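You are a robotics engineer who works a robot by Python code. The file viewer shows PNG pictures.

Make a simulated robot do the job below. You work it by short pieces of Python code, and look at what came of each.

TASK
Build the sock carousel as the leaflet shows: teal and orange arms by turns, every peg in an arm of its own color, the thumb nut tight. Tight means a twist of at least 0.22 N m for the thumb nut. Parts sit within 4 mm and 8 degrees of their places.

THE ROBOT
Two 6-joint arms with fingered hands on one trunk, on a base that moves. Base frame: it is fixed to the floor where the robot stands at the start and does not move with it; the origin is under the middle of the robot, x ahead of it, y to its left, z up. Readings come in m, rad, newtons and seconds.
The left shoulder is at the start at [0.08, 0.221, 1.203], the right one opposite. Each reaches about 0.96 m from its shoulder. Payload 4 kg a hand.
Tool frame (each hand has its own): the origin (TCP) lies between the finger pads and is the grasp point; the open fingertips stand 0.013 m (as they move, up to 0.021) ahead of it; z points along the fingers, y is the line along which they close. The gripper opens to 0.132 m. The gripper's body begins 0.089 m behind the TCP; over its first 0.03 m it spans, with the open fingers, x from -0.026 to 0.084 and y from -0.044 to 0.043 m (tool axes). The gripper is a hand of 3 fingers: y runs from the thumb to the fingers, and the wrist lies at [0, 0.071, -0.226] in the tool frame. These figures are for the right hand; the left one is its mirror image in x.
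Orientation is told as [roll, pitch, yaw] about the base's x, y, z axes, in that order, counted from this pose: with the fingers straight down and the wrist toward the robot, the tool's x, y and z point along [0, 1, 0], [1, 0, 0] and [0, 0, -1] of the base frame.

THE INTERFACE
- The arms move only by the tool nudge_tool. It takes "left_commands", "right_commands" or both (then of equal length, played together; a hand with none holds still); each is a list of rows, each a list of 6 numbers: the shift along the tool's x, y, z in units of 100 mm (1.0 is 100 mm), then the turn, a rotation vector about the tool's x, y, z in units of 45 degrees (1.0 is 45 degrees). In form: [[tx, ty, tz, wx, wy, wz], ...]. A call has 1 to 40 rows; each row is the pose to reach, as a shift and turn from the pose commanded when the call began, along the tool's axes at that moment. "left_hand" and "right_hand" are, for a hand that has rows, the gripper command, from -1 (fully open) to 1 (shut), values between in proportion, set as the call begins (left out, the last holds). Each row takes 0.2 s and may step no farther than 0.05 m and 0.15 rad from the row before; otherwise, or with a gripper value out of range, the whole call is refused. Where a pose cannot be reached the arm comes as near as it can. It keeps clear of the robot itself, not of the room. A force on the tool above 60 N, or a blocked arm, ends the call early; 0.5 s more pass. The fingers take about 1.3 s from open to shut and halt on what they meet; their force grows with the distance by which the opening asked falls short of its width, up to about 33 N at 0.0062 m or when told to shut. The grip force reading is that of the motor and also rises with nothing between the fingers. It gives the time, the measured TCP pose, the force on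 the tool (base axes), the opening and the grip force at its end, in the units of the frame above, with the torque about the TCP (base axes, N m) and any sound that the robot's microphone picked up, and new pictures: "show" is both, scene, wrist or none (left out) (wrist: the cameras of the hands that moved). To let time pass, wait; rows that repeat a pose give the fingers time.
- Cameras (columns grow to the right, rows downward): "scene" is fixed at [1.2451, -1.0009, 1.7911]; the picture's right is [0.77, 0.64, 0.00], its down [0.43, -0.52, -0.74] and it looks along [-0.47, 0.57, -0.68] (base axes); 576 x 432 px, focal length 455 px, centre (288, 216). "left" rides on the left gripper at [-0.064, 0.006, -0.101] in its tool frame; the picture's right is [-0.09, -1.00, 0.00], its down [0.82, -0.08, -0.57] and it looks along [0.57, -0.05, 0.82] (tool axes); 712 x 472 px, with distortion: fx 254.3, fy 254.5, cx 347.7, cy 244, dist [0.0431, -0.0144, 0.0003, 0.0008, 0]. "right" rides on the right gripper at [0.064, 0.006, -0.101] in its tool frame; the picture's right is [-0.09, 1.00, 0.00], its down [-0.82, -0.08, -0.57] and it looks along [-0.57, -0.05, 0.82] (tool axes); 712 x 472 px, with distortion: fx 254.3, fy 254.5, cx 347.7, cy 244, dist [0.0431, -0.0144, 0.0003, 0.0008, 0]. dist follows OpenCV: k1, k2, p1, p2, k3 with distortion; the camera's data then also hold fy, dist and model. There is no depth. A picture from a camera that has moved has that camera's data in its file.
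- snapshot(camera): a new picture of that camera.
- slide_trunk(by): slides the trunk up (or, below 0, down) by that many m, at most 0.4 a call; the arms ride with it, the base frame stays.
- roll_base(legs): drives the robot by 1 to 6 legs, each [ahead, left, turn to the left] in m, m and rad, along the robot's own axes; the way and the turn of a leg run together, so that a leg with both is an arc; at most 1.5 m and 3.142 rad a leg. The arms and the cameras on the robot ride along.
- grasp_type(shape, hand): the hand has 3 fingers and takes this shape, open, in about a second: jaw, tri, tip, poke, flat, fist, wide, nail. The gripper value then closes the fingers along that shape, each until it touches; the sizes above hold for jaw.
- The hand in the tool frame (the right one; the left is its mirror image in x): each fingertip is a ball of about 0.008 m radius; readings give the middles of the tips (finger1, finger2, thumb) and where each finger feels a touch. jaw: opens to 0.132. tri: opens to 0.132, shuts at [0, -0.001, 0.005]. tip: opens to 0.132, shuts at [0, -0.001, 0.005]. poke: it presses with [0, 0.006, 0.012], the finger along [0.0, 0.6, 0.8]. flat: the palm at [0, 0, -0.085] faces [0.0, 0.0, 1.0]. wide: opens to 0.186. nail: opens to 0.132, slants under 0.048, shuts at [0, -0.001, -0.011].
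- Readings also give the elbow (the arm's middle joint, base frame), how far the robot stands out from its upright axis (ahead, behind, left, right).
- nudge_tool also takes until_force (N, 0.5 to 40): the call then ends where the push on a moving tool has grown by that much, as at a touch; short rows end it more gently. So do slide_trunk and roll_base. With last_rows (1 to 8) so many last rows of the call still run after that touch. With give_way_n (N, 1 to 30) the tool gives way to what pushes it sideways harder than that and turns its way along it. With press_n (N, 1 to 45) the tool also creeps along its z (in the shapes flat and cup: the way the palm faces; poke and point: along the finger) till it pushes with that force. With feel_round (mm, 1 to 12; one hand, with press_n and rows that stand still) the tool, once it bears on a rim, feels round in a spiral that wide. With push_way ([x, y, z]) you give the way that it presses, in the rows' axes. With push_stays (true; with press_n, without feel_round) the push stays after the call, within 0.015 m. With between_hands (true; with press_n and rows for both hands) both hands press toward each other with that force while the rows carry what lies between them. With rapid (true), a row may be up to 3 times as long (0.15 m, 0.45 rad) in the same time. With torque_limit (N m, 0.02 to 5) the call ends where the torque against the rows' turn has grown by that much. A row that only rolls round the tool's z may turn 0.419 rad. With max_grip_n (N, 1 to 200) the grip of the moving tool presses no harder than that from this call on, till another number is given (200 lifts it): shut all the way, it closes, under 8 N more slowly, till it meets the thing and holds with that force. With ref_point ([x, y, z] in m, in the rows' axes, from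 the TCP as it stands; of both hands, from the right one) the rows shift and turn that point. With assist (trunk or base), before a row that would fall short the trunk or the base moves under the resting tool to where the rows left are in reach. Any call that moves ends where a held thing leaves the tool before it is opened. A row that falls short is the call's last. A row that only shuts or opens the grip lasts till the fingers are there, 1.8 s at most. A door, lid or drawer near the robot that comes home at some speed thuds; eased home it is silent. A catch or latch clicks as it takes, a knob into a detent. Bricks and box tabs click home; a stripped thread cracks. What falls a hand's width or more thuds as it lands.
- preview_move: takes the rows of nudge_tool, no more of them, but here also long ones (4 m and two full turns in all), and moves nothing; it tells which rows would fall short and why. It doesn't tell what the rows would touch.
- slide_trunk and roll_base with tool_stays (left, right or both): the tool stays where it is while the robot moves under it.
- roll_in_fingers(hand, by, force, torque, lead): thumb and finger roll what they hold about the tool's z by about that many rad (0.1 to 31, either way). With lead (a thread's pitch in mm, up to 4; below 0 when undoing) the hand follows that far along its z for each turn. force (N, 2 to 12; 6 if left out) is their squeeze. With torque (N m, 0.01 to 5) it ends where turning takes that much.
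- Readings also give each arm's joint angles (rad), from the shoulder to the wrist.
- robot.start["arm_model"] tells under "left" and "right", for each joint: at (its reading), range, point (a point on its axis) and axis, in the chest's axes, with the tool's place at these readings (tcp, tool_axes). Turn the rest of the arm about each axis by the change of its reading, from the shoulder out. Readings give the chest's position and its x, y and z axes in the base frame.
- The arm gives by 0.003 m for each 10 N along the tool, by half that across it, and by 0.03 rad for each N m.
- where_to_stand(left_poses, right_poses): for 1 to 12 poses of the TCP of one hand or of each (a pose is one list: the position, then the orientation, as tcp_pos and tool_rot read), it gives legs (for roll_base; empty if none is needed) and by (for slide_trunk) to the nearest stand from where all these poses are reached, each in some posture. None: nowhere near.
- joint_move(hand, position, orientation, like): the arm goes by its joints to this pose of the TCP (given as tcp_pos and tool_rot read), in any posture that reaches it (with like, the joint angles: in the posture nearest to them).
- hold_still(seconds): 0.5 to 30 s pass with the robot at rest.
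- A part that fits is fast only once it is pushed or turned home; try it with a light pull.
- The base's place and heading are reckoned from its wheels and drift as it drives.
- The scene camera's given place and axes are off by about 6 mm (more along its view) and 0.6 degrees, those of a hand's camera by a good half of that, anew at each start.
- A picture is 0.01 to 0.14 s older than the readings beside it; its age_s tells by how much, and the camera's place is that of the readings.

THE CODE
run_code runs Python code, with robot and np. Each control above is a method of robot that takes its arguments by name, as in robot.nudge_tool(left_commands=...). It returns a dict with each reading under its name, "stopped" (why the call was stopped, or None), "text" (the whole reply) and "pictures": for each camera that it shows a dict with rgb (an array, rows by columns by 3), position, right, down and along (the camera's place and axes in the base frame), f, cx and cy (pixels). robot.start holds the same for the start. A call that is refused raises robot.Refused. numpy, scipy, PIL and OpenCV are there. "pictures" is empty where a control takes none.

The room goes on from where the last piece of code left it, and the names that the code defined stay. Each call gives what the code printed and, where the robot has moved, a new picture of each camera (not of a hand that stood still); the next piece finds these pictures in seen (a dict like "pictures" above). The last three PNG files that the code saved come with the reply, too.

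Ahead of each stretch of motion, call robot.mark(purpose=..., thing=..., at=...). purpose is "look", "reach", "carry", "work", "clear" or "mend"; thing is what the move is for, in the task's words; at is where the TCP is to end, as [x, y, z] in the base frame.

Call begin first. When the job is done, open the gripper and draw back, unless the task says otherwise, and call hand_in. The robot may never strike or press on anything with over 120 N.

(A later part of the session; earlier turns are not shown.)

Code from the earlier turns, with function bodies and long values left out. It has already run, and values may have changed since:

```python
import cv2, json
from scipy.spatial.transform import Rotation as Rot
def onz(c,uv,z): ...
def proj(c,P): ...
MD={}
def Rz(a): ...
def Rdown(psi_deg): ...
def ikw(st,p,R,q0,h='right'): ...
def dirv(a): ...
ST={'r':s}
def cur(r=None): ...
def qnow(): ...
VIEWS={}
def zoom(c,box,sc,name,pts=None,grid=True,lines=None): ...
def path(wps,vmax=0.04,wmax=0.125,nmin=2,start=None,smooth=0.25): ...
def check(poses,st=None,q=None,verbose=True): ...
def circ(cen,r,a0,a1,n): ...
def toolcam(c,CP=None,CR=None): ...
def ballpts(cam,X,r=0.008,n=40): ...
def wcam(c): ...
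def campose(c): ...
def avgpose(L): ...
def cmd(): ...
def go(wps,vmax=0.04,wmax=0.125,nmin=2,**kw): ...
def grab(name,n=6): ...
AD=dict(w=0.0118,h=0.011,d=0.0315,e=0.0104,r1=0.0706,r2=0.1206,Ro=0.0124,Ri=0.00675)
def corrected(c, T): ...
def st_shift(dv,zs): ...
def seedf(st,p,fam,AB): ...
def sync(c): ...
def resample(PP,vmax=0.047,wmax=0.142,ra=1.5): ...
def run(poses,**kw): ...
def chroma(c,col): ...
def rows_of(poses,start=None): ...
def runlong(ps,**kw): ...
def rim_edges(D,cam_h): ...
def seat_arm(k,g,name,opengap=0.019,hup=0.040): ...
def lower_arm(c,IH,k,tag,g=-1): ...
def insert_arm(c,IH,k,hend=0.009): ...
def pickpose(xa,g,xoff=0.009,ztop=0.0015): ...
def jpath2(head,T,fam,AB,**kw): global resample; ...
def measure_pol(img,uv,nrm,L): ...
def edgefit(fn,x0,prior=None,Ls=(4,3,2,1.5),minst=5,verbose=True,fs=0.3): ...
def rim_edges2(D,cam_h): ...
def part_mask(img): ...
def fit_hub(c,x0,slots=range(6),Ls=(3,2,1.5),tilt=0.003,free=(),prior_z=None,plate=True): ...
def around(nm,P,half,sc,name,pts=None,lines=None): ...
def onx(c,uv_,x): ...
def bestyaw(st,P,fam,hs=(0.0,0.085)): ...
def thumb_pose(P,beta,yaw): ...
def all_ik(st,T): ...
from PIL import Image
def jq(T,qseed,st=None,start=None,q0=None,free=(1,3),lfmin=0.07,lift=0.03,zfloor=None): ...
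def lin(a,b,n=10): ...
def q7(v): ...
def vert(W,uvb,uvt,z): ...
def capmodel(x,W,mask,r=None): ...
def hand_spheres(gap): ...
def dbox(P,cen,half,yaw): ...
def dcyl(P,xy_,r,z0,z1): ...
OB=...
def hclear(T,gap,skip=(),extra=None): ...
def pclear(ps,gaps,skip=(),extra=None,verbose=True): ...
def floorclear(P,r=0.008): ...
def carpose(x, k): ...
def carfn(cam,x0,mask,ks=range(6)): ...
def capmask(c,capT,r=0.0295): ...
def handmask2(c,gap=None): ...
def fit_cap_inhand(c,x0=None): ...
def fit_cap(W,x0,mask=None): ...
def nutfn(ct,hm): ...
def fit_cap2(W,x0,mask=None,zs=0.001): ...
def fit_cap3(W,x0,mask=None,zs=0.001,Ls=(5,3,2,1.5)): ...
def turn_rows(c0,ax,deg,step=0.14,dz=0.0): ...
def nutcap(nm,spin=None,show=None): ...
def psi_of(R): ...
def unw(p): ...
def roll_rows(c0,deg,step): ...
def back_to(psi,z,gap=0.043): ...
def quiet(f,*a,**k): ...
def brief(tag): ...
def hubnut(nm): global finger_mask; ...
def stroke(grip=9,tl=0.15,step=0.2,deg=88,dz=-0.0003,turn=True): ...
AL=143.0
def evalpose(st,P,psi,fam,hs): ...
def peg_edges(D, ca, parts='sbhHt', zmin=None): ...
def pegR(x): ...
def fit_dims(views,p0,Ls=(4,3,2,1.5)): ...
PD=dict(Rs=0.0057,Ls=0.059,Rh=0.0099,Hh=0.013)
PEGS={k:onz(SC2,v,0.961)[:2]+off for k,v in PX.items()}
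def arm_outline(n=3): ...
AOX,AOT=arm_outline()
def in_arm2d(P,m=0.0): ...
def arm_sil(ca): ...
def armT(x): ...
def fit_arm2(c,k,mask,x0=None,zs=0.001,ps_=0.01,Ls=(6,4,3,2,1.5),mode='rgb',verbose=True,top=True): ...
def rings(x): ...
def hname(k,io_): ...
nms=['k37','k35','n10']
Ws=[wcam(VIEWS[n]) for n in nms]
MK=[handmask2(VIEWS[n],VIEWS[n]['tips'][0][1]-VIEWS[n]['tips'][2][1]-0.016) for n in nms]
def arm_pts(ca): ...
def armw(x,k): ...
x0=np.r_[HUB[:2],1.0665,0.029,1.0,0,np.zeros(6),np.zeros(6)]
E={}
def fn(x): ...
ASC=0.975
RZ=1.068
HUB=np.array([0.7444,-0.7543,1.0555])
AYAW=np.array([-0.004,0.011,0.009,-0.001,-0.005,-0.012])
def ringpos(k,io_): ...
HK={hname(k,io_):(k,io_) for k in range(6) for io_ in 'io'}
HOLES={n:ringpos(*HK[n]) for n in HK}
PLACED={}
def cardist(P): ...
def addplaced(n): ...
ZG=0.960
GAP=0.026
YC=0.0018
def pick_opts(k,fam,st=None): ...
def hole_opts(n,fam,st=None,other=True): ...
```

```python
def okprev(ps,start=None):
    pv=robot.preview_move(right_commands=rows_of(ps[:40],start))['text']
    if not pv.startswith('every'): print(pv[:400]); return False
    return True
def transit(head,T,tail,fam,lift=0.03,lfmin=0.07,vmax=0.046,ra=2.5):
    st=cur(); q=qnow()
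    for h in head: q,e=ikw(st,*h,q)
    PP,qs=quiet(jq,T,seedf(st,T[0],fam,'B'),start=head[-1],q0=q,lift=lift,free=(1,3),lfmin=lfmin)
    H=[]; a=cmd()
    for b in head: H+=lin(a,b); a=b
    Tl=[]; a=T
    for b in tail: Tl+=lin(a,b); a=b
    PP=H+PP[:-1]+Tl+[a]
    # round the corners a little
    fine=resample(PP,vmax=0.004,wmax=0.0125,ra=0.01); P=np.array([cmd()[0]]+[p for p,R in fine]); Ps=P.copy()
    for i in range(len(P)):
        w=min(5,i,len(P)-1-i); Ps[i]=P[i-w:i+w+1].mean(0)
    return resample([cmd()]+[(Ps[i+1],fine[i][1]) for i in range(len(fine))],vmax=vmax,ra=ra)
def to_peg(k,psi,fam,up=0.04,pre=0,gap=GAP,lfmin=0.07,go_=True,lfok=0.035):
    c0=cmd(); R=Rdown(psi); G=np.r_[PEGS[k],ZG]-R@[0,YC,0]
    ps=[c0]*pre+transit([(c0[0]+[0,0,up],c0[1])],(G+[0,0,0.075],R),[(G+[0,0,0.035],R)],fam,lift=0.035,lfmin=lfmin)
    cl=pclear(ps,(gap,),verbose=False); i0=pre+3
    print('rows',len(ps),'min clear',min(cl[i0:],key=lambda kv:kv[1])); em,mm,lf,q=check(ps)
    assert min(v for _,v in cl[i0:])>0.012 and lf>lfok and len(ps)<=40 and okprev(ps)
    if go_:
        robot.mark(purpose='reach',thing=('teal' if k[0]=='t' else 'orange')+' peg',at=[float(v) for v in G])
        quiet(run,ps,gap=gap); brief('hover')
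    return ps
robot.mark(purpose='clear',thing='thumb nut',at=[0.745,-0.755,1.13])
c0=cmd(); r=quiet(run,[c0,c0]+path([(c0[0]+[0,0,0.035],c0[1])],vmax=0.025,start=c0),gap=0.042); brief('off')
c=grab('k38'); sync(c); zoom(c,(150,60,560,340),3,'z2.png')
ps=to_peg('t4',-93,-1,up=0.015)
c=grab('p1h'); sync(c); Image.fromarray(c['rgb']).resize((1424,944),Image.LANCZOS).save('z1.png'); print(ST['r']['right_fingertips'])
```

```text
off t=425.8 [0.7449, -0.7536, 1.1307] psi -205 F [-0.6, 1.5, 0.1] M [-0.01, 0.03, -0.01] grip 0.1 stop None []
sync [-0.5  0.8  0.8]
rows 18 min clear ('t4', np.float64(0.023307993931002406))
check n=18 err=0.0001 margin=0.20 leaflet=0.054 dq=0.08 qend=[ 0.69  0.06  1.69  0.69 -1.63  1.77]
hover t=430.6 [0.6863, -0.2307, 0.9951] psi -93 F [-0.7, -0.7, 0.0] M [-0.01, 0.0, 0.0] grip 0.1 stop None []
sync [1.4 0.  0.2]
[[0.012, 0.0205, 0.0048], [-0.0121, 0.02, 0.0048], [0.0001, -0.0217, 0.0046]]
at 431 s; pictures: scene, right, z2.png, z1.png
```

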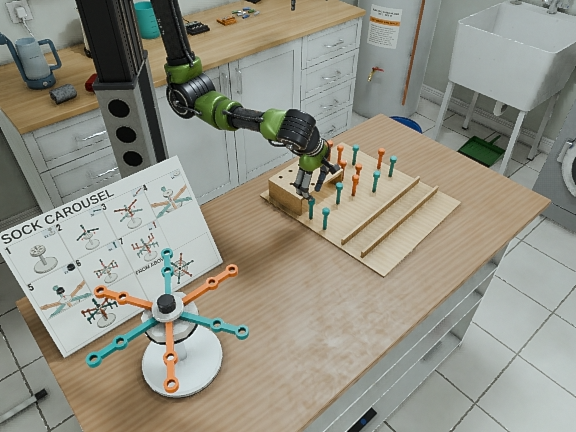

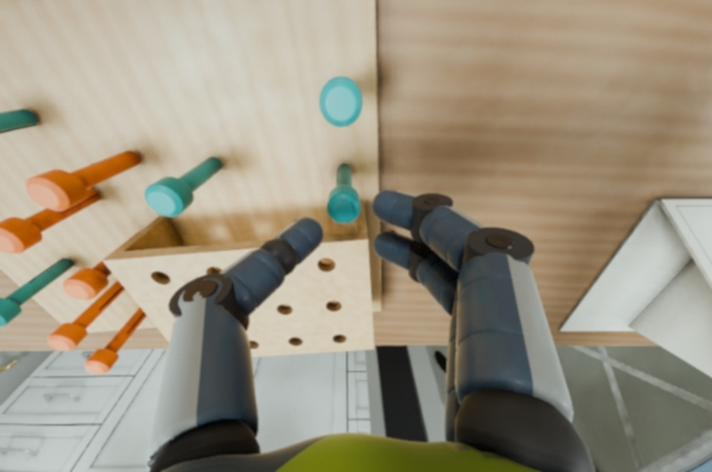

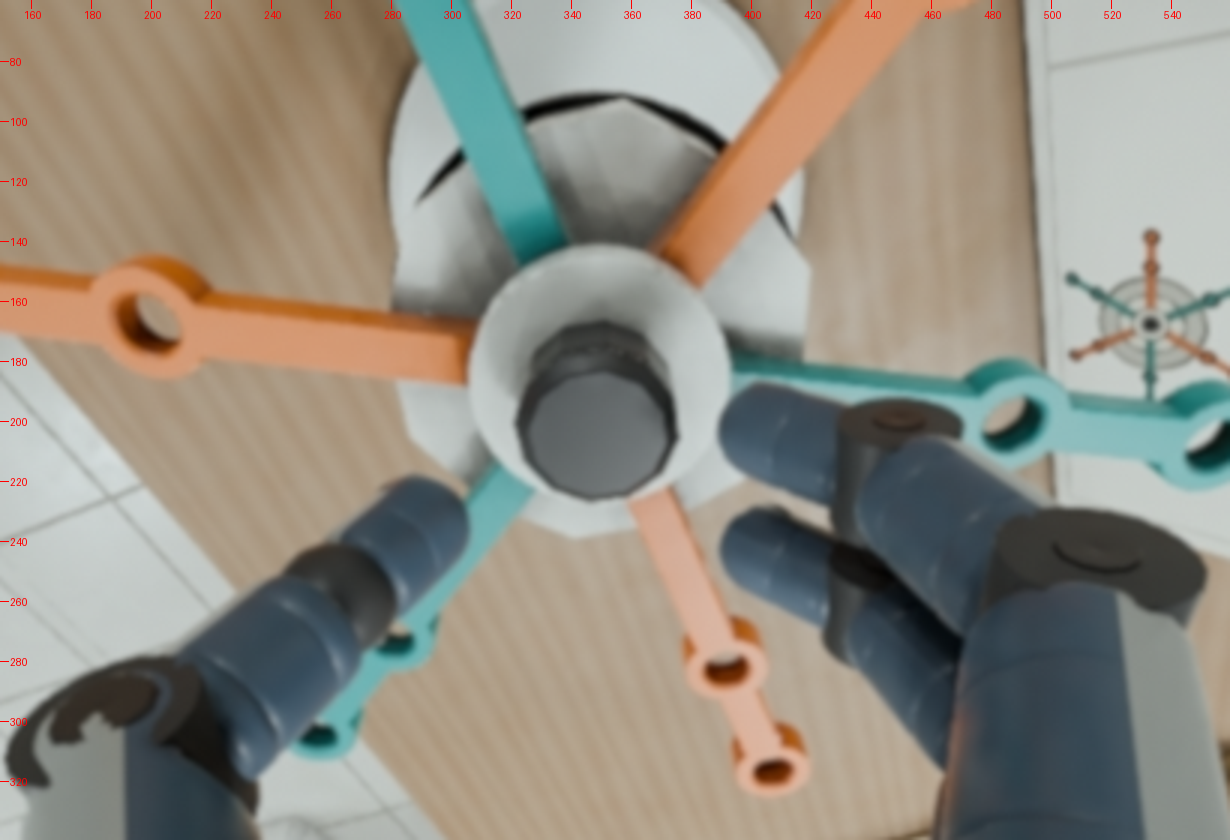

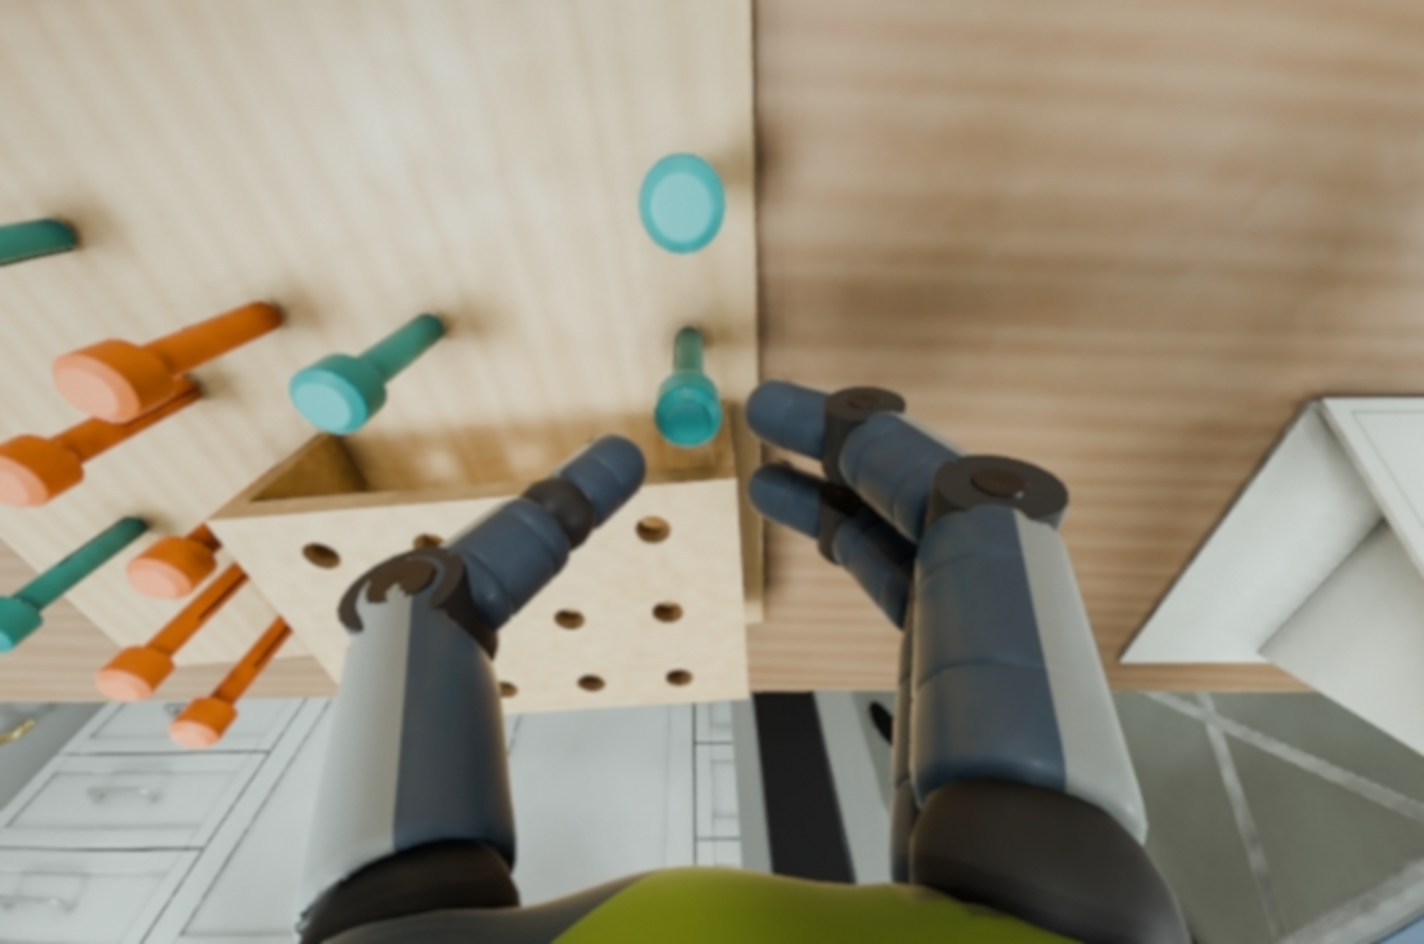

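```python
def peg_poly(W,o_,R=np.eye(3),D=None,grow=0.0):
    D=PD if D is None else D
    a=np.r_[circ([0,0,0],D['Rh']+grow,0,360,24)[0],circ([0,0,D['Hh']+grow],D['Rh']+grow,0,360,24)[0]]@R.T+o_
    b=np.r_[circ([0,0,0],D['Rs']+grow,0,360,16)[0],circ([0,0,-D['Ls']-grow],D['Rs']+grow,0,360,16)[0]]@R.T+o_
    m_=np.zeros((472,712),np.uint8)
    for X in (a,b): cv2.fillConvexPoly(m_,cv2.convexHull(np.clip(proj(W,X)*8,-16000,16000).round().astype(np.int32)),1,shift=3)
    return m_>0
def find_peg(c,k,rng=0.008,mask=None):
    W=wcam(c); A=chroma(c,k[0])['rgb'][...,0]/255.; A=A**2.2; best=None
    mask=handmask2(c,GAP) if mask is None else mask
    for step,rr in ((0.002,rng),(0.0007,0.0015)):
        cen=PEGS[k] if best is None else best[1]
        for dx in np.arange(-rr,rr+1e-9,step):
            for dy in np.arange(-rr,rr+1e-9,step):
                p=cen+[dx,dy]; m_=peg_poly(W,np.r_[p,0.8885+PD['Ls']])&~mask; sc=(A[m_]-0.5).sum()
                if best is None or sc>best[0]: best=(sc,p)
    return best[1]
def fit_peg(c,k,p0=None,mask=None,Ls=(3,2,1.5)):
    W=wcam(c); mask=handmask2(c,GAP) if mask is None else mask; p0=find_peg(c,k,mask=mask) if p0 is None else p0
    z=0.8885+PD['Ls']; X,T=peg_edges(PD,W['position']-np.r_[p0,z],'shHt')
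    return edgefit(lambda x:[(W,X+np.r_[x,z],T,mask)],p0,Ls=Ls,prior=lambda x:0.1*(x-p0)/0.002)
c=VIEWS['p1h']; P0={k:find_peg(c,k) for k in ('t4','t3','o5')}; print(P0)
x=fit_dims([('p1h','t','sbhHt'),('p1h','t','sbhHt'),('p1h','o','sbhHt')],[P0[k] for k in ('t4','t3','o5')],Ls=(3,2,1.5)); print(x.round(4))
zoom(c,(10,60,390,240),3.7,'z1.png',pts=ST['used']); zoom(c,(310,150,380,230),12,'z2.png',pts=ST['used'])
W=wcam(c); p5=onz(W,(341,101.5),0.9605)
x5=edgefit(lambda x:[(W,)+circ([x[0],x[1],0.9605],x[2],0,350,36)+(None,)],np.r_[p5[:2],0.01]); print('t5',x5)
```

```text
{'t4': array([ 0.6829, -0.2265]), 't3': array([ 0.7037, -0.1223]), 'o5': array([ 0.7177, -0.068 ])}
fit n=196 med=0.11 in=0.93
[ 0.6836 -0.2264  0.7038 -0.1225  0.7183 -0.0663  0.0057  0.0592  0.0103  0.0128]
fit n=36 med=0.11 in=1.00
t5 [ 0.7395 -0.234   0.0105]
at 431 s; pictures: z1.png, z2.png
```

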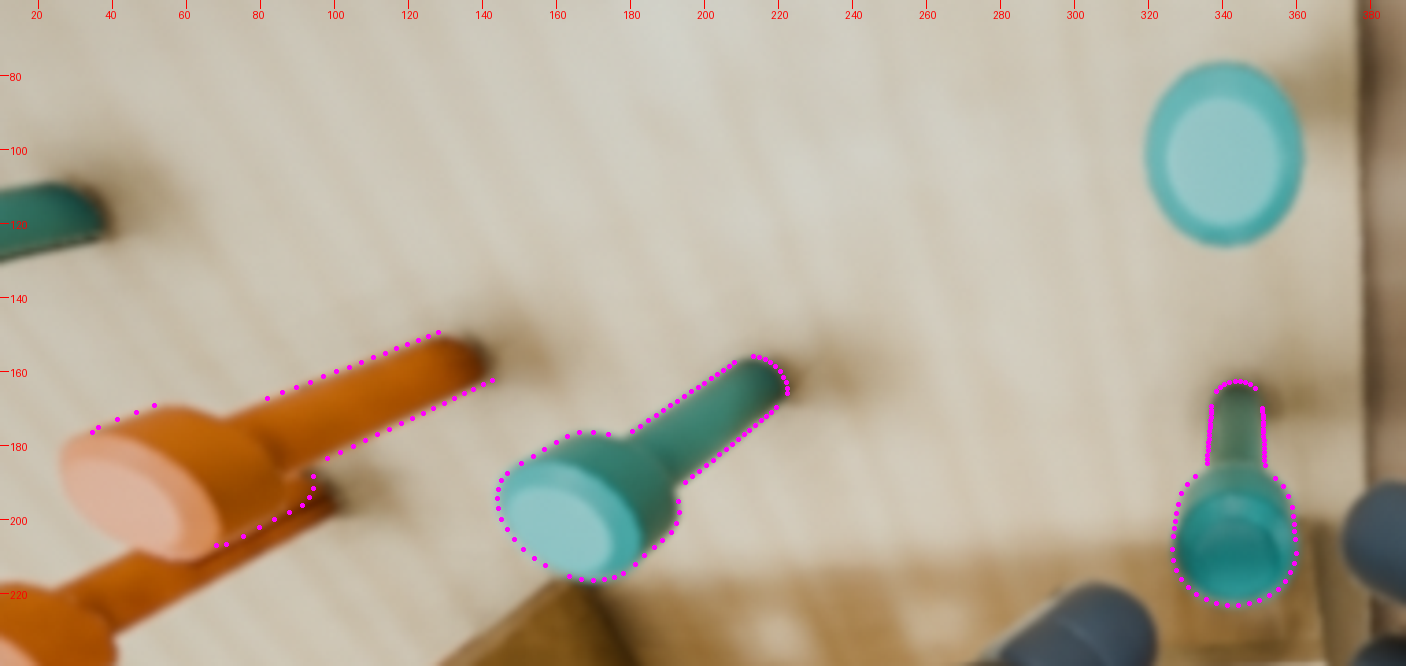

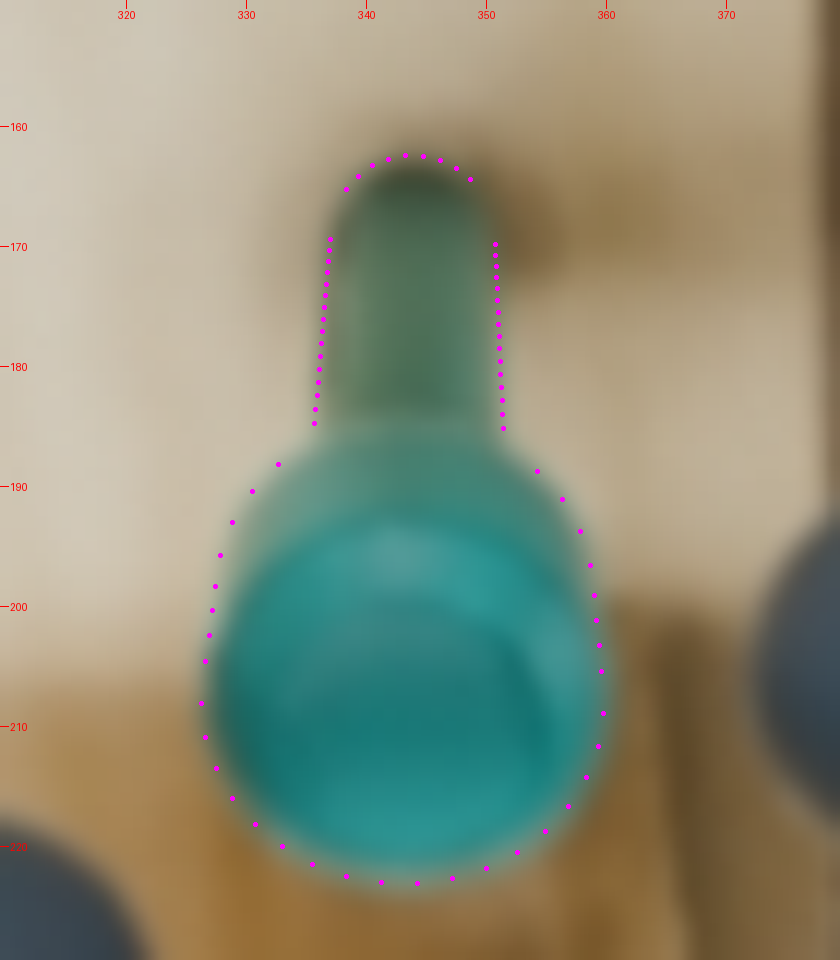

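```python
PD=dict(Rs=0.0057,Ls=0.0592,Rh=0.0103,Hh=0.0128)
PEGS['t4']=np.array([0.6836,-0.2264]); PEGS['t3']=np.array([0.7038,-0.1225]); PEGS['t5']=np.array([0.7395,-0.234]); PEGS['o5']=np.array([0.7183,-0.0663])
def ycen():
    t=np.array(ST['r']['right_fingertips']); return np.array([t[:2,0].mean(),((t[:2,1].mean()-0.0134)+(t[2,1]+0.018))/2,0])
def down_to_peg(k,c,name):
    R=Rdown(psi_of(cmd()[1])); G=np.r_[PEGS[k],ZG]-R@ycen(); T=corrected(c,(G,R)); c0=cmd()
    ps=path([(G+[0,0,0.018],T[1]),T],vmax=0.014,start=c0)
    cl=hclear(T,GAP,skip=(k,))[0]; assert cl[1]>0.003,cl
    quiet(run,ps); brief('down')
    c2=grab(name); p=fit_peg(c2,k,p0=None); e=np.r_[p,ZG]-(c2['tcp'][0]+c2['tcp'][1]@ycen()); e[2]=0
    print('peg',p.round(4),'error in tool mm',(c2['tcp'][1].T@e*1e3).round(1)[:2],'clear',cl)
    zoom(c2,(280,150,420,280),7,'z1.png',pts=ST['used']); return c2,e
c2,e=down_to_peg('t4',VIEWS['p1h'],'p1g')
```

```text
down t=431.9 [0.6832, -0.2252, 0.9591] psi -93 F [-0.3, -0.2, -0.1] M [0.01, -0.02, -0.02] grip 0.2 stop None []
fit n=65 med=0.24 in=0.95
peg [ 0.6831 -0.2258] error in tool mm [-0.6 -0.6] clear ('rack', np.float64(0.008515099916780702))
at 432 s; pictures: scene, right, z1.png
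```

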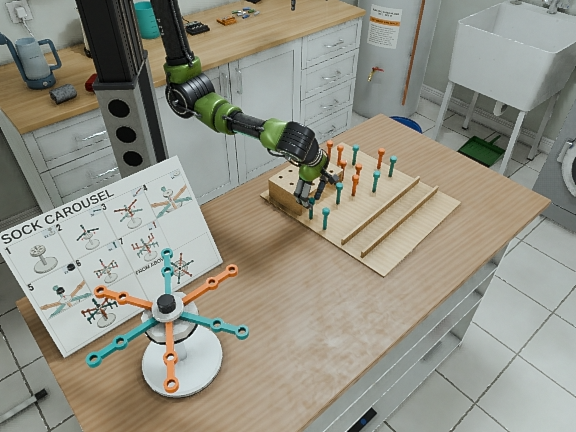

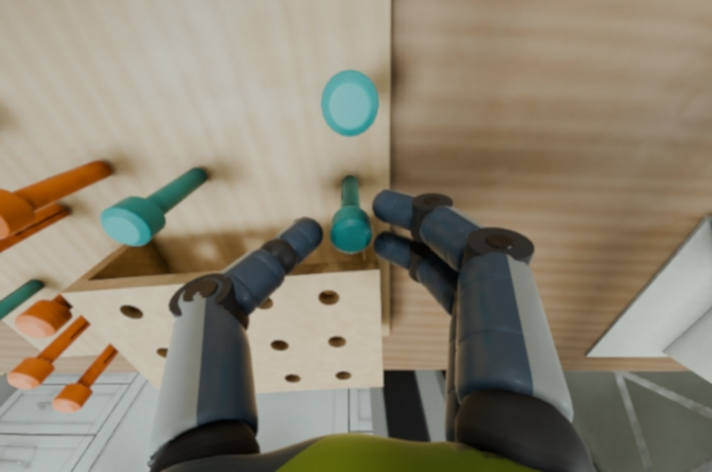

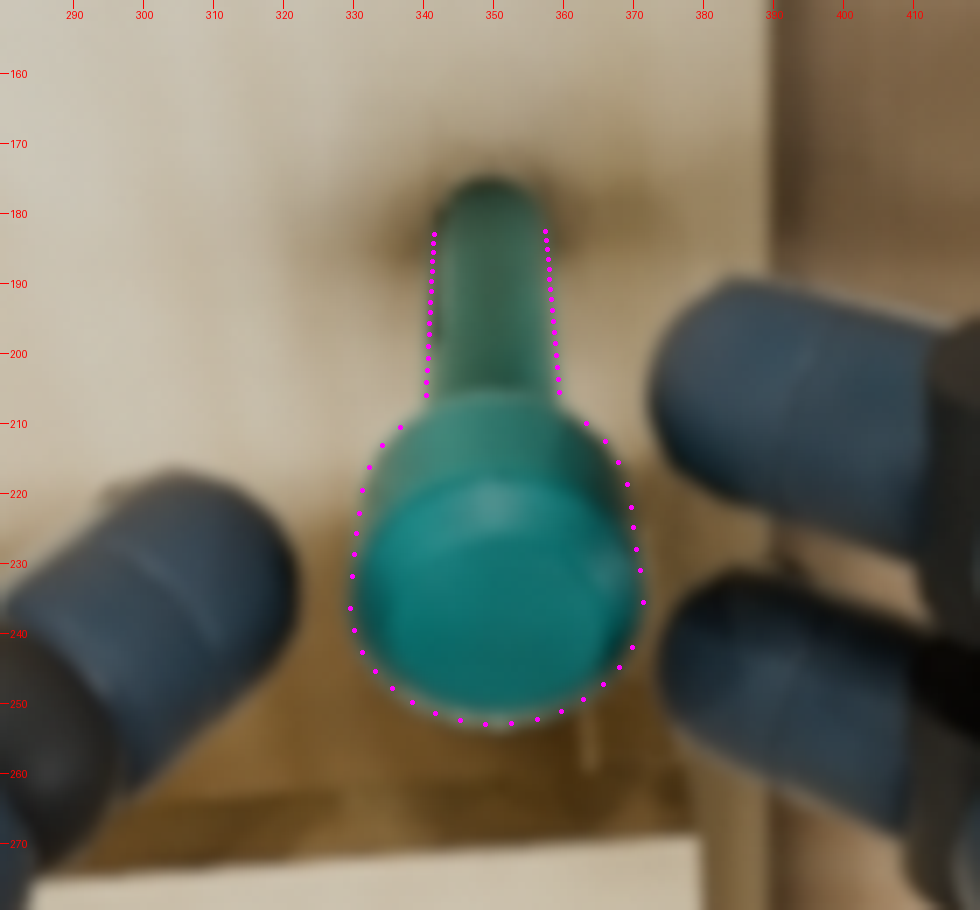

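```python
def fit_hand(c,x0=None,parts='sbhHt',zp=None,mask=None,Ls=(4,3,2,1.5),zmin=None,verbose=True):
    # x: head underside centre in the tool (x,y), tilt about tool x,y ; z is given
    ct=toolcam(c); hm=hand_mask2(c) if mask is None else mask
    F=np.diag([1.,-1,-1]); z=ZH if zp is None else zp
    x0=np.r_[0,0.0016,0,0] if x0 is None else np.array(x0[:4])
    def T_(x): return np.r_[x[0],x[1],z],Rot.from_rotvec([x[2],x[3],0]).as_matrix()@F
    o_,R=T_(x0); X,T=peg_edges(PD,R.T@(ct['position']-o_),parts,zmin=zmin)
    def fn(x):
        o_,R=T_(x); return [(ct,X@R.T+o_,T@R.T,hm)]
    x=edgefit(fn,x0,Ls=Ls,prior=lambda x:0.1*(x-x0)/[0.001,0.001,0.03,0.03],verbose=verbose)
    o_,R=T_(x); return x,o_,R,o_+R@[0,0,-PD['Ls']]
def hand_mask2(c):
    ct=toolcam(c); m_=np.zeros((472,712),np.uint8)
    for t in c['tips']:
        for u in np.linspace(0,1.5,8):
            X=t+u*np.array([0,0.0134*np.sign(t[1]),-0.0176]); P=proj(ct,ballpts(ct,X,0.0095,16)[0]); cv2.fillConvexPoly(m_,P.round().astype(np.int32),1)
    return m_>0
r=quiet(run,[cmd()]*2,hand=1,max_grip_n=7); brief('grip'); print(r['right_fingertips'],r.get('right_touch'),r['right_finger_gap'])
c=grab('p1c'); ZH=c['avg'][0][2]-(0.8885+PD['Ls']); print('ZH',ZH)
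x,o_,R,tip=fit_hand(c); print(x.round(4),'tip',tip.round(4))
zoom(c,(280,150,420,280),7,'z1.png',pts=ST['used'])
```

```text
grip t=433.3 [0.6834, -0.2252, 0.9592] psi -93 F [0.0, -0.4, 0.6] M [0.02, -0.02, 0.0] grip 6.8 stop None []
[[0.0123, 0.0153, 0.0049], [-0.0121, 0.0149, 0.0051], [0.0, -0.0125, 0.0033]] [[0.0067, 0.0111, 0.0051], [-0.0066, 0.0109, 0.005], [0.0002, -0.0075, 0.0043]] 0.0126
ZH 0.011773063955750951
fit n=38 med=0.46 in=0.63
[-0.0003  0.0004  0.0038  0.0253] tip [0.0012 0.0002 0.071 ]
at 433 s; pictures: scene, right, z1.png
```

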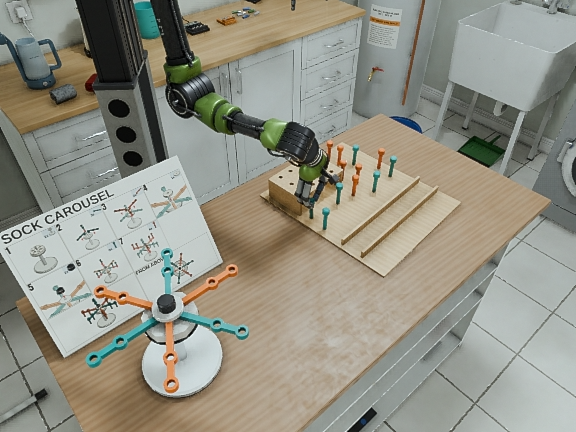

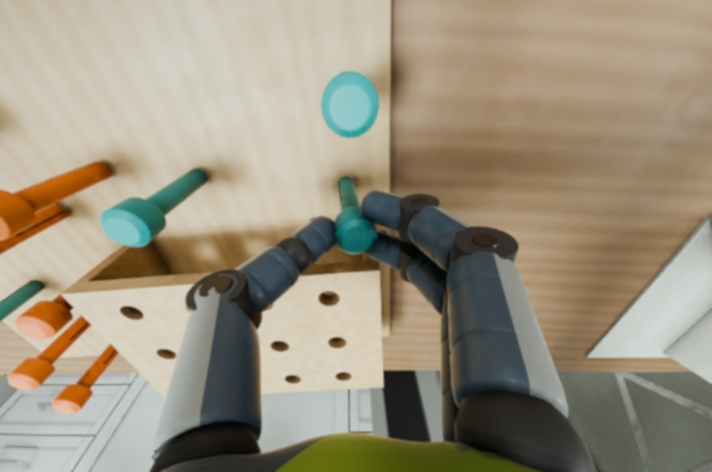

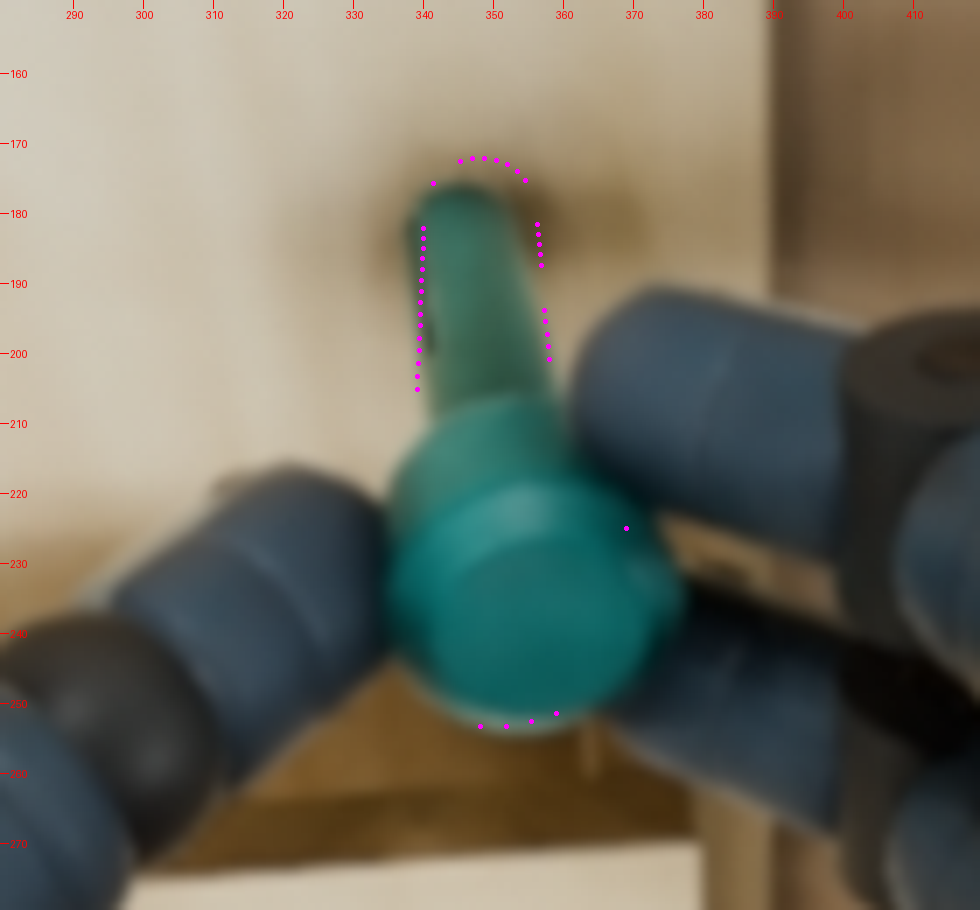

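```python
FL=np.diag([1.,-1,-1])
def handT(x,z=None): return np.r_[x[0],x[1],ZH if z is None else z],Rot.from_rotvec([x[2],x[3],0]).as_matrix()@FL
def find_hand(c,col,x0=None,excl=None):
    ct=toolcam(c); A=(chroma(c,col)['rgb'][...,0]/255.)**2.2; hm=hand_mask2(c)
    if excl is not None: hm=hm|excl
    x=np.r_[0,0.003,0.04,0] if x0 is None else np.array(x0[:4])
    def sc(x):
        m_=peg_poly(ct,*handT(x))&~hm; return (A[m_]-0.45).sum()
    best=sc(x)
    for st_ in ([0.0005,0.001,0.03,0.03],[0.0003,0.0005,0.012,0.012]):
        for it in range(8):
            imp=False
            for d in ([0,1,0,0],[0,0,1,0],[0,0,0,1],[1,0,0,0],[0,1,0.6,0],[1,0,0,-0.3]):
                for sg in (1,-1):
                    y=x+sg*np.array(d)*st_; s_=sc(y)
                    if s_>best: best,x,imp=s_,y,True
            if not imp: break
    return x
x0=find_hand(c,'t'); print(x0)
x,o_,R,tip=fit_hand(c,x0,Ls=(2,1.5)); print(x.round(4),'tip',tip.round(4)); XH=x
zoom(c,(280,150,420,280),7,'z1.png',pts=ST['used'])
```

```text
[-0.001   0.0035  0.088  -0.021 ]
fit n=51 med=0.13 in=0.90
[-0.0011  0.0026  0.0826  0.005 ] tip [-0.0008 -0.0022  0.0708]
at 433 s; pictures: z1.png
```

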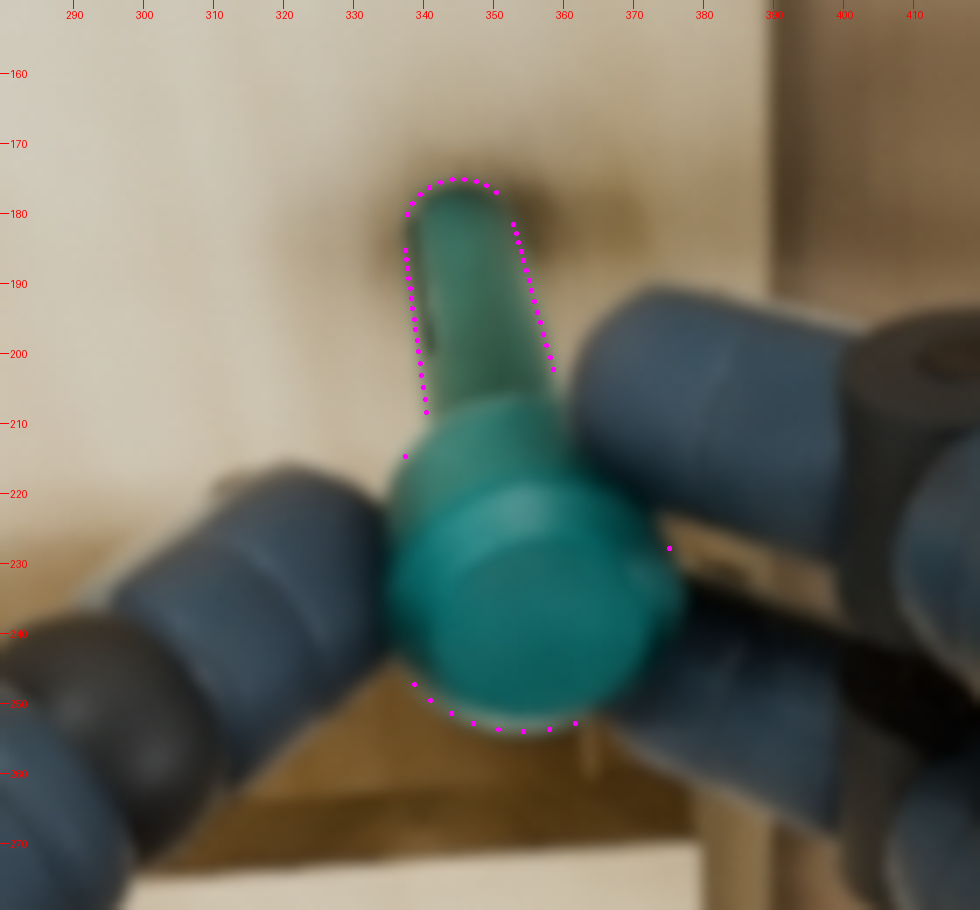

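```python
def ycen():
    t=np.array(ST['r']['right_fingertips']); return np.array([t[:2,0].mean()-0.0009,((t[:2,1].mean()-0.0134)+(t[2,1]+0.018))/2,0])
def peg_pose(P,psi,x,z=None):
    # hand pose that puts the peg's tip at P with the peg upright
    o_,R=handT(x,z); tip=o_+R@[0,0,-PD['Ls']]; Rw=Rdown(psi)@Rot.from_rotvec([x[2],x[3],0]).as_matrix().T
    return np.array(P)-Rw@tip,Rw
def peg_spheres(x):
    o_,R=handT(x); return np.array([np.r_[o_+R@[0,0,-u],0.006] for u in np.linspace(0.005,PD['Ls']-0.006,6)])
def to_ring(k,n,psi,fam,x,hov=0.02,lfmin=0.07,lfok=0.035):
    c0=cmd(); OB.pop(k,None); T=peg_pose(HOLES[n]+[0,0,hov],psi,x)
    ps=transit([(c0[0]+[0,0,0.105],c0[1])],(T[0]+[0,0,0.04],T[1]),[T],fam,lift=0.04,lfmin=lfmin,ra=3)
    cl=pclear(ps,(0.013,),extra=peg_spheres(x),verbose=False)
    print('rows',len(ps),'first',[(a,round(b*1e3)) for a,b in cl[:5]],'min clear',min(cl[3:],key=lambda kv:kv[1])); em,mm,lf,q=check(ps)
    assert min(v for _,v in cl[3:])>0.010 and lf>lfok and len(ps)<=40 and okprev(ps)
    robot.mark(purpose='carry',thing=('teal' if k[0]=='t' else 'orange')+' peg into its ring',at=[float(v) for v in T[0]-[0,0,hov+PD['Ls']]])
    quiet(run,ps); brief('hover')
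to_ring('t4','t23o',-165,-1,XH)
c=grab('p1p'); sync(c); zoom(c,(250,90,450,280),5.5,'z1.png')
```

```text
rows 19 first [('tray', 8), ('rack', 20), ('rack', 22), ('t5', 50), ('t5', 56)] min clear ('car', np.float64(0.020000000000000025))
check n=19 err=0.0001 margin=0.24 leaflet=0.073 dq=0.16 qend=[ 1.36  0.98  0.69  0.48 -1.28  2.23]
hover t=438.2 [0.8833, -0.697, 1.1563] psi -165 F [0.1, 0.8, 1.0] M [-0.02, 0.02, 0.0] grip 6.8 stop None []
sync [-1.5  0.3 -2.2]
at 438 s; pictures: scene, right, z1.png
```

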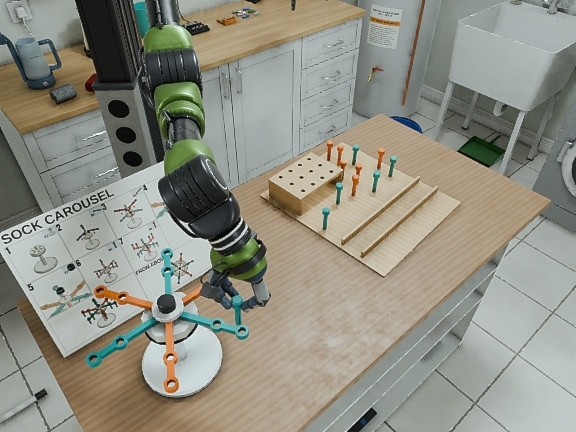

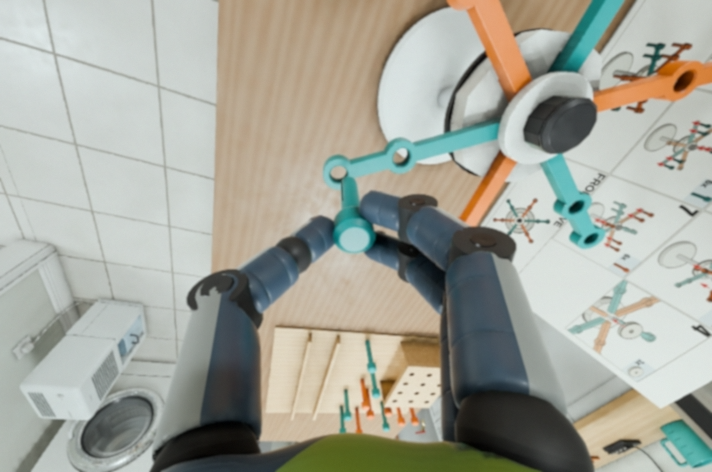

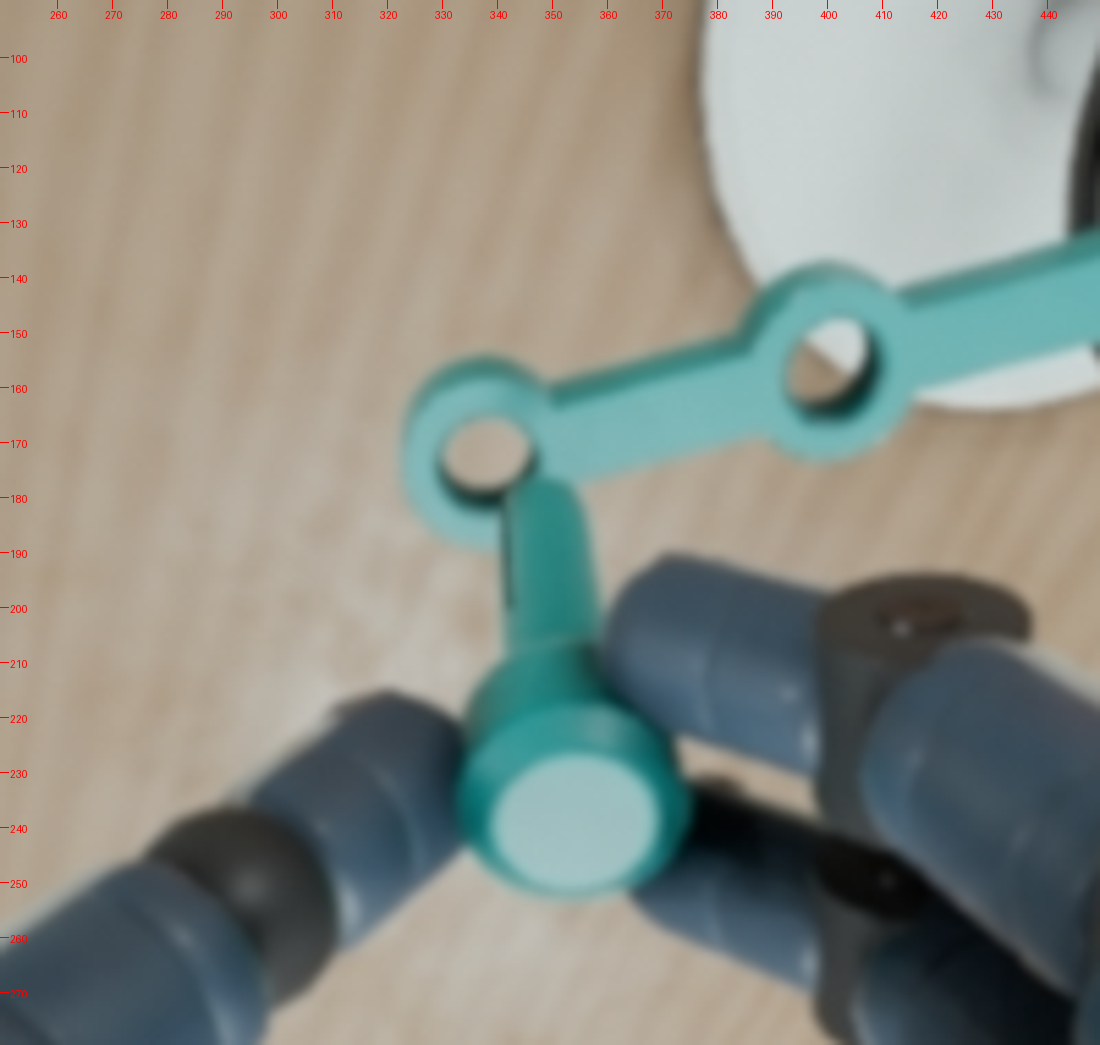

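```python
from scipy.ndimage import map_coordinates, gaussian_filter
def edge_score(W,X,T,mask=None,cap=25):
    img=W['rgb'].astype(float); uv_=proj(W,X); t=proj(W,X+1e-4*T)-uv_; t/=np.linalg.norm(t,axis=1)[:,None]; n=np.c_[t[:,1],-t[:,0]]
    a=uv_+1.0*n; b=uv_-1.0*n; g=np.sqrt(sum((map_coordinates(img[...,i],[a[:,1],a[:,0]],order=1,mode='nearest')-map_coordinates(img[...,i],[b[:,1],b[:,0]],order=1,mode='nearest'))**2 for i in range(3)))
    ok=(uv_[:,0]>3)&(uv_[:,0]<708)&(uv_[:,1]>3)&(uv_[:,1]<468)
    if mask is not None: ok&=~mask[np.clip(uv_[:,1].round().astype(int),0,471),np.clip(uv_[:,0].round().astype(int),0,711)]
    return np.sum(np.sqrt(g[ok]))
def find_hand2(c,x0,zmin=None):
    ct=toolcam(c); hm=hand_mask2(c); o_,R=handT(x0); X,T=peg_edges(PD,R.T@(ct['position']-o_),'sbhHt',zmin=zmin)
    def sc(x):
        o_,R=handT(x); return edge_score(ct,X@R.T+o_,T@R.T,hm)
    best=max(((sc(x),tuple(x)) for x in [np.r_[x0[0],hy,tx,ty] for hy in x0[1]+np.arange(-0.0015,0.0016,0.00075) for tx in np.arange(-0.10,0.161,0.013) for ty in np.arange(-0.06,0.061,0.015)]))
    return np.array(best[1])
def fit_ring(c,n,mask,p0=None,rad=0.034,Ls=(2,1.5),rng=0.007):
    k,io_=HK[n]; W=wcam(c); a=np.radians(AL+60*k)+AYAW[k]; Ra=Rz(a); p0=HOLES[n] if p0 is None else np.r_[p0[:2],RZ]; rr=AD['r1' if io_=='i' else 'r2']
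    X,T=arm_pts(Ra.T@(W['position']-p0)/ASC+[rr,0,0]); X=(X-[rr,0,0])*ASC; ok=np.linalg.norm(X[:,:2],axis=1)<rad; X=X[ok]@Ra.T; T=T[ok]@Ra.T
    best=max((edge_score(W,X+p0+[dx,dy,0],T,mask),dx,dy) for dx in np.arange(-rng,rng+1e-9,0.0007) for dy in np.arange(-rng,rng+1e-9,0.0007))
    x0=p0[:2]+best[1:]
    x=edgefit(lambda x:[(W,X+np.r_[x,RZ],T,mask)],x0,Ls=Ls,prior=lambda x:0.05*(x-x0)/0.001)
    return np.r_[x,RZ]
def look_ring(c,n,x0,show='z1.png',p0=None):
    xs=find_hand2(c,x0); x,o_,R,tip=fit_hand(c,xs,Ls=(2,1.5)); U1=ST['used']
    mk=hand_mask2(c)|peg_poly(toolcam(c),o_,R,grow=0.0015)
    for m_,P in PLACED.items(): mk=mk|peg_poly(wcam(c),P,grow=0.002)
    P=fit_ring(c,n,mk,p0=p0); U2=ST['used']
    tw=c['tcp'][0]+c['tcp'][1]@tip; ax=c['tcp'][1]@R[:,2]
    print('peg',x.round(4),'lean',(ax[:2]*1e3).round(0),'mrad; ring-map mm',((P-HOLES[n])[:2]*1e3).round(1),'tip-ring mm',((tw-P)*1e3).round(1))
    if show: zoom(c,(290,120,430,260),7,show,pts=np.r_[U1,U2])
    return x,P
XH,PR=look_ring(c,'t23o',XH)
```

```text
fit n=49 med=0.13 in=0.94
fit n=72 med=0.17 in=0.90
peg [-0.0007  0.0022  0.0373 -0.0209] lean [ 51. -14.] mrad; ring-map mm [2.4 1.2] tip-ring mm [-6.3 -0.3 17.8]
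at 438 s; pictures: z1.png
```

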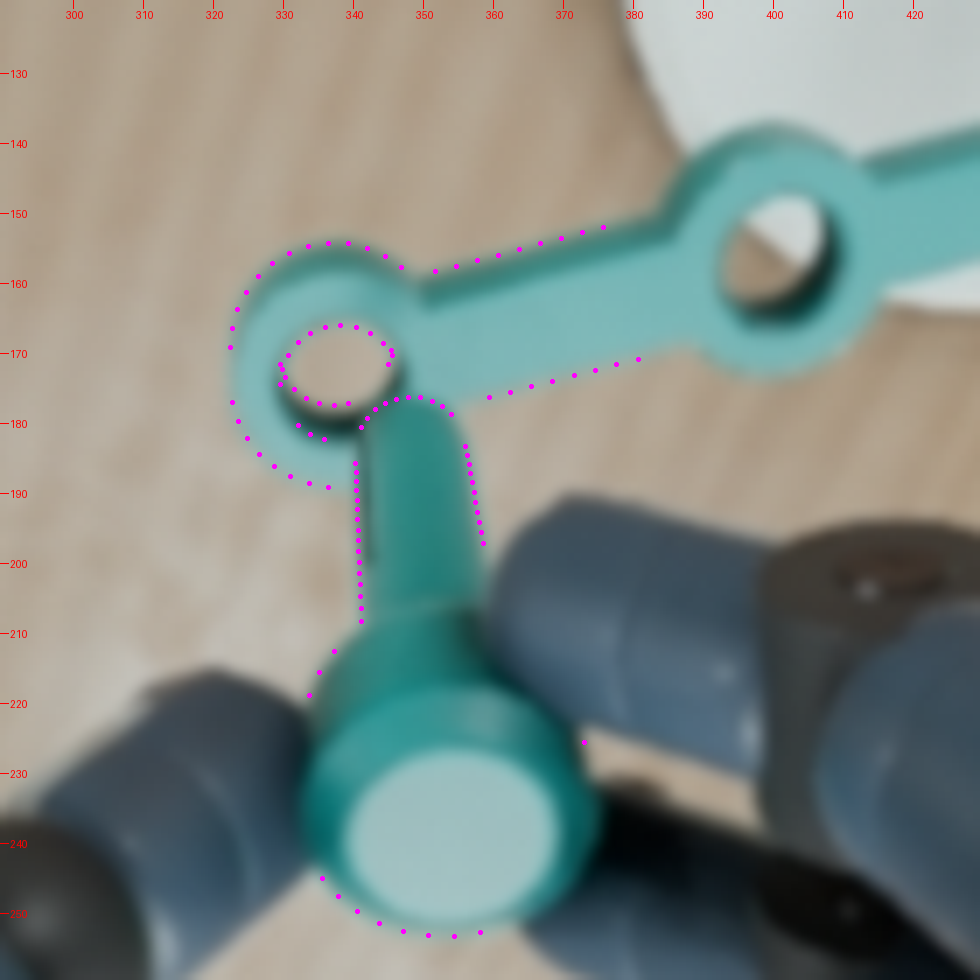

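```python
def align(c,n,x,P,h,name):
    T=corrected(c,peg_pose(P+[0,0,h],PSI,x)); quiet(go,[T],vmax=0.008,wmax=0.03); brief('near')
    c2=grab(name); return (c2,)+look_ring(c2,n,x,p0=P)
PSI=-165
c,XH,PR=align(c,'t23o',XH,PR,0.005,'p1q')
```

```text
near t=439.5 [0.8861, -0.6944, 1.1447] psi -165 F [-0.4, -1.2, -0.2] M [-0.02, 0.01, 0.0] grip 7.0 stop None []
fit n=50 med=0.13 in=0.94
fit n=60 med=0.11 in=0.88
peg [-0.0007  0.0022  0.0374 -0.0201] lean [-3. -0.] mrad; ring-map mm [2.8 0.5] tip-ring mm [-0.3  0.8  5. ]
at 439 s; pictures: scene, right, z1.png
```

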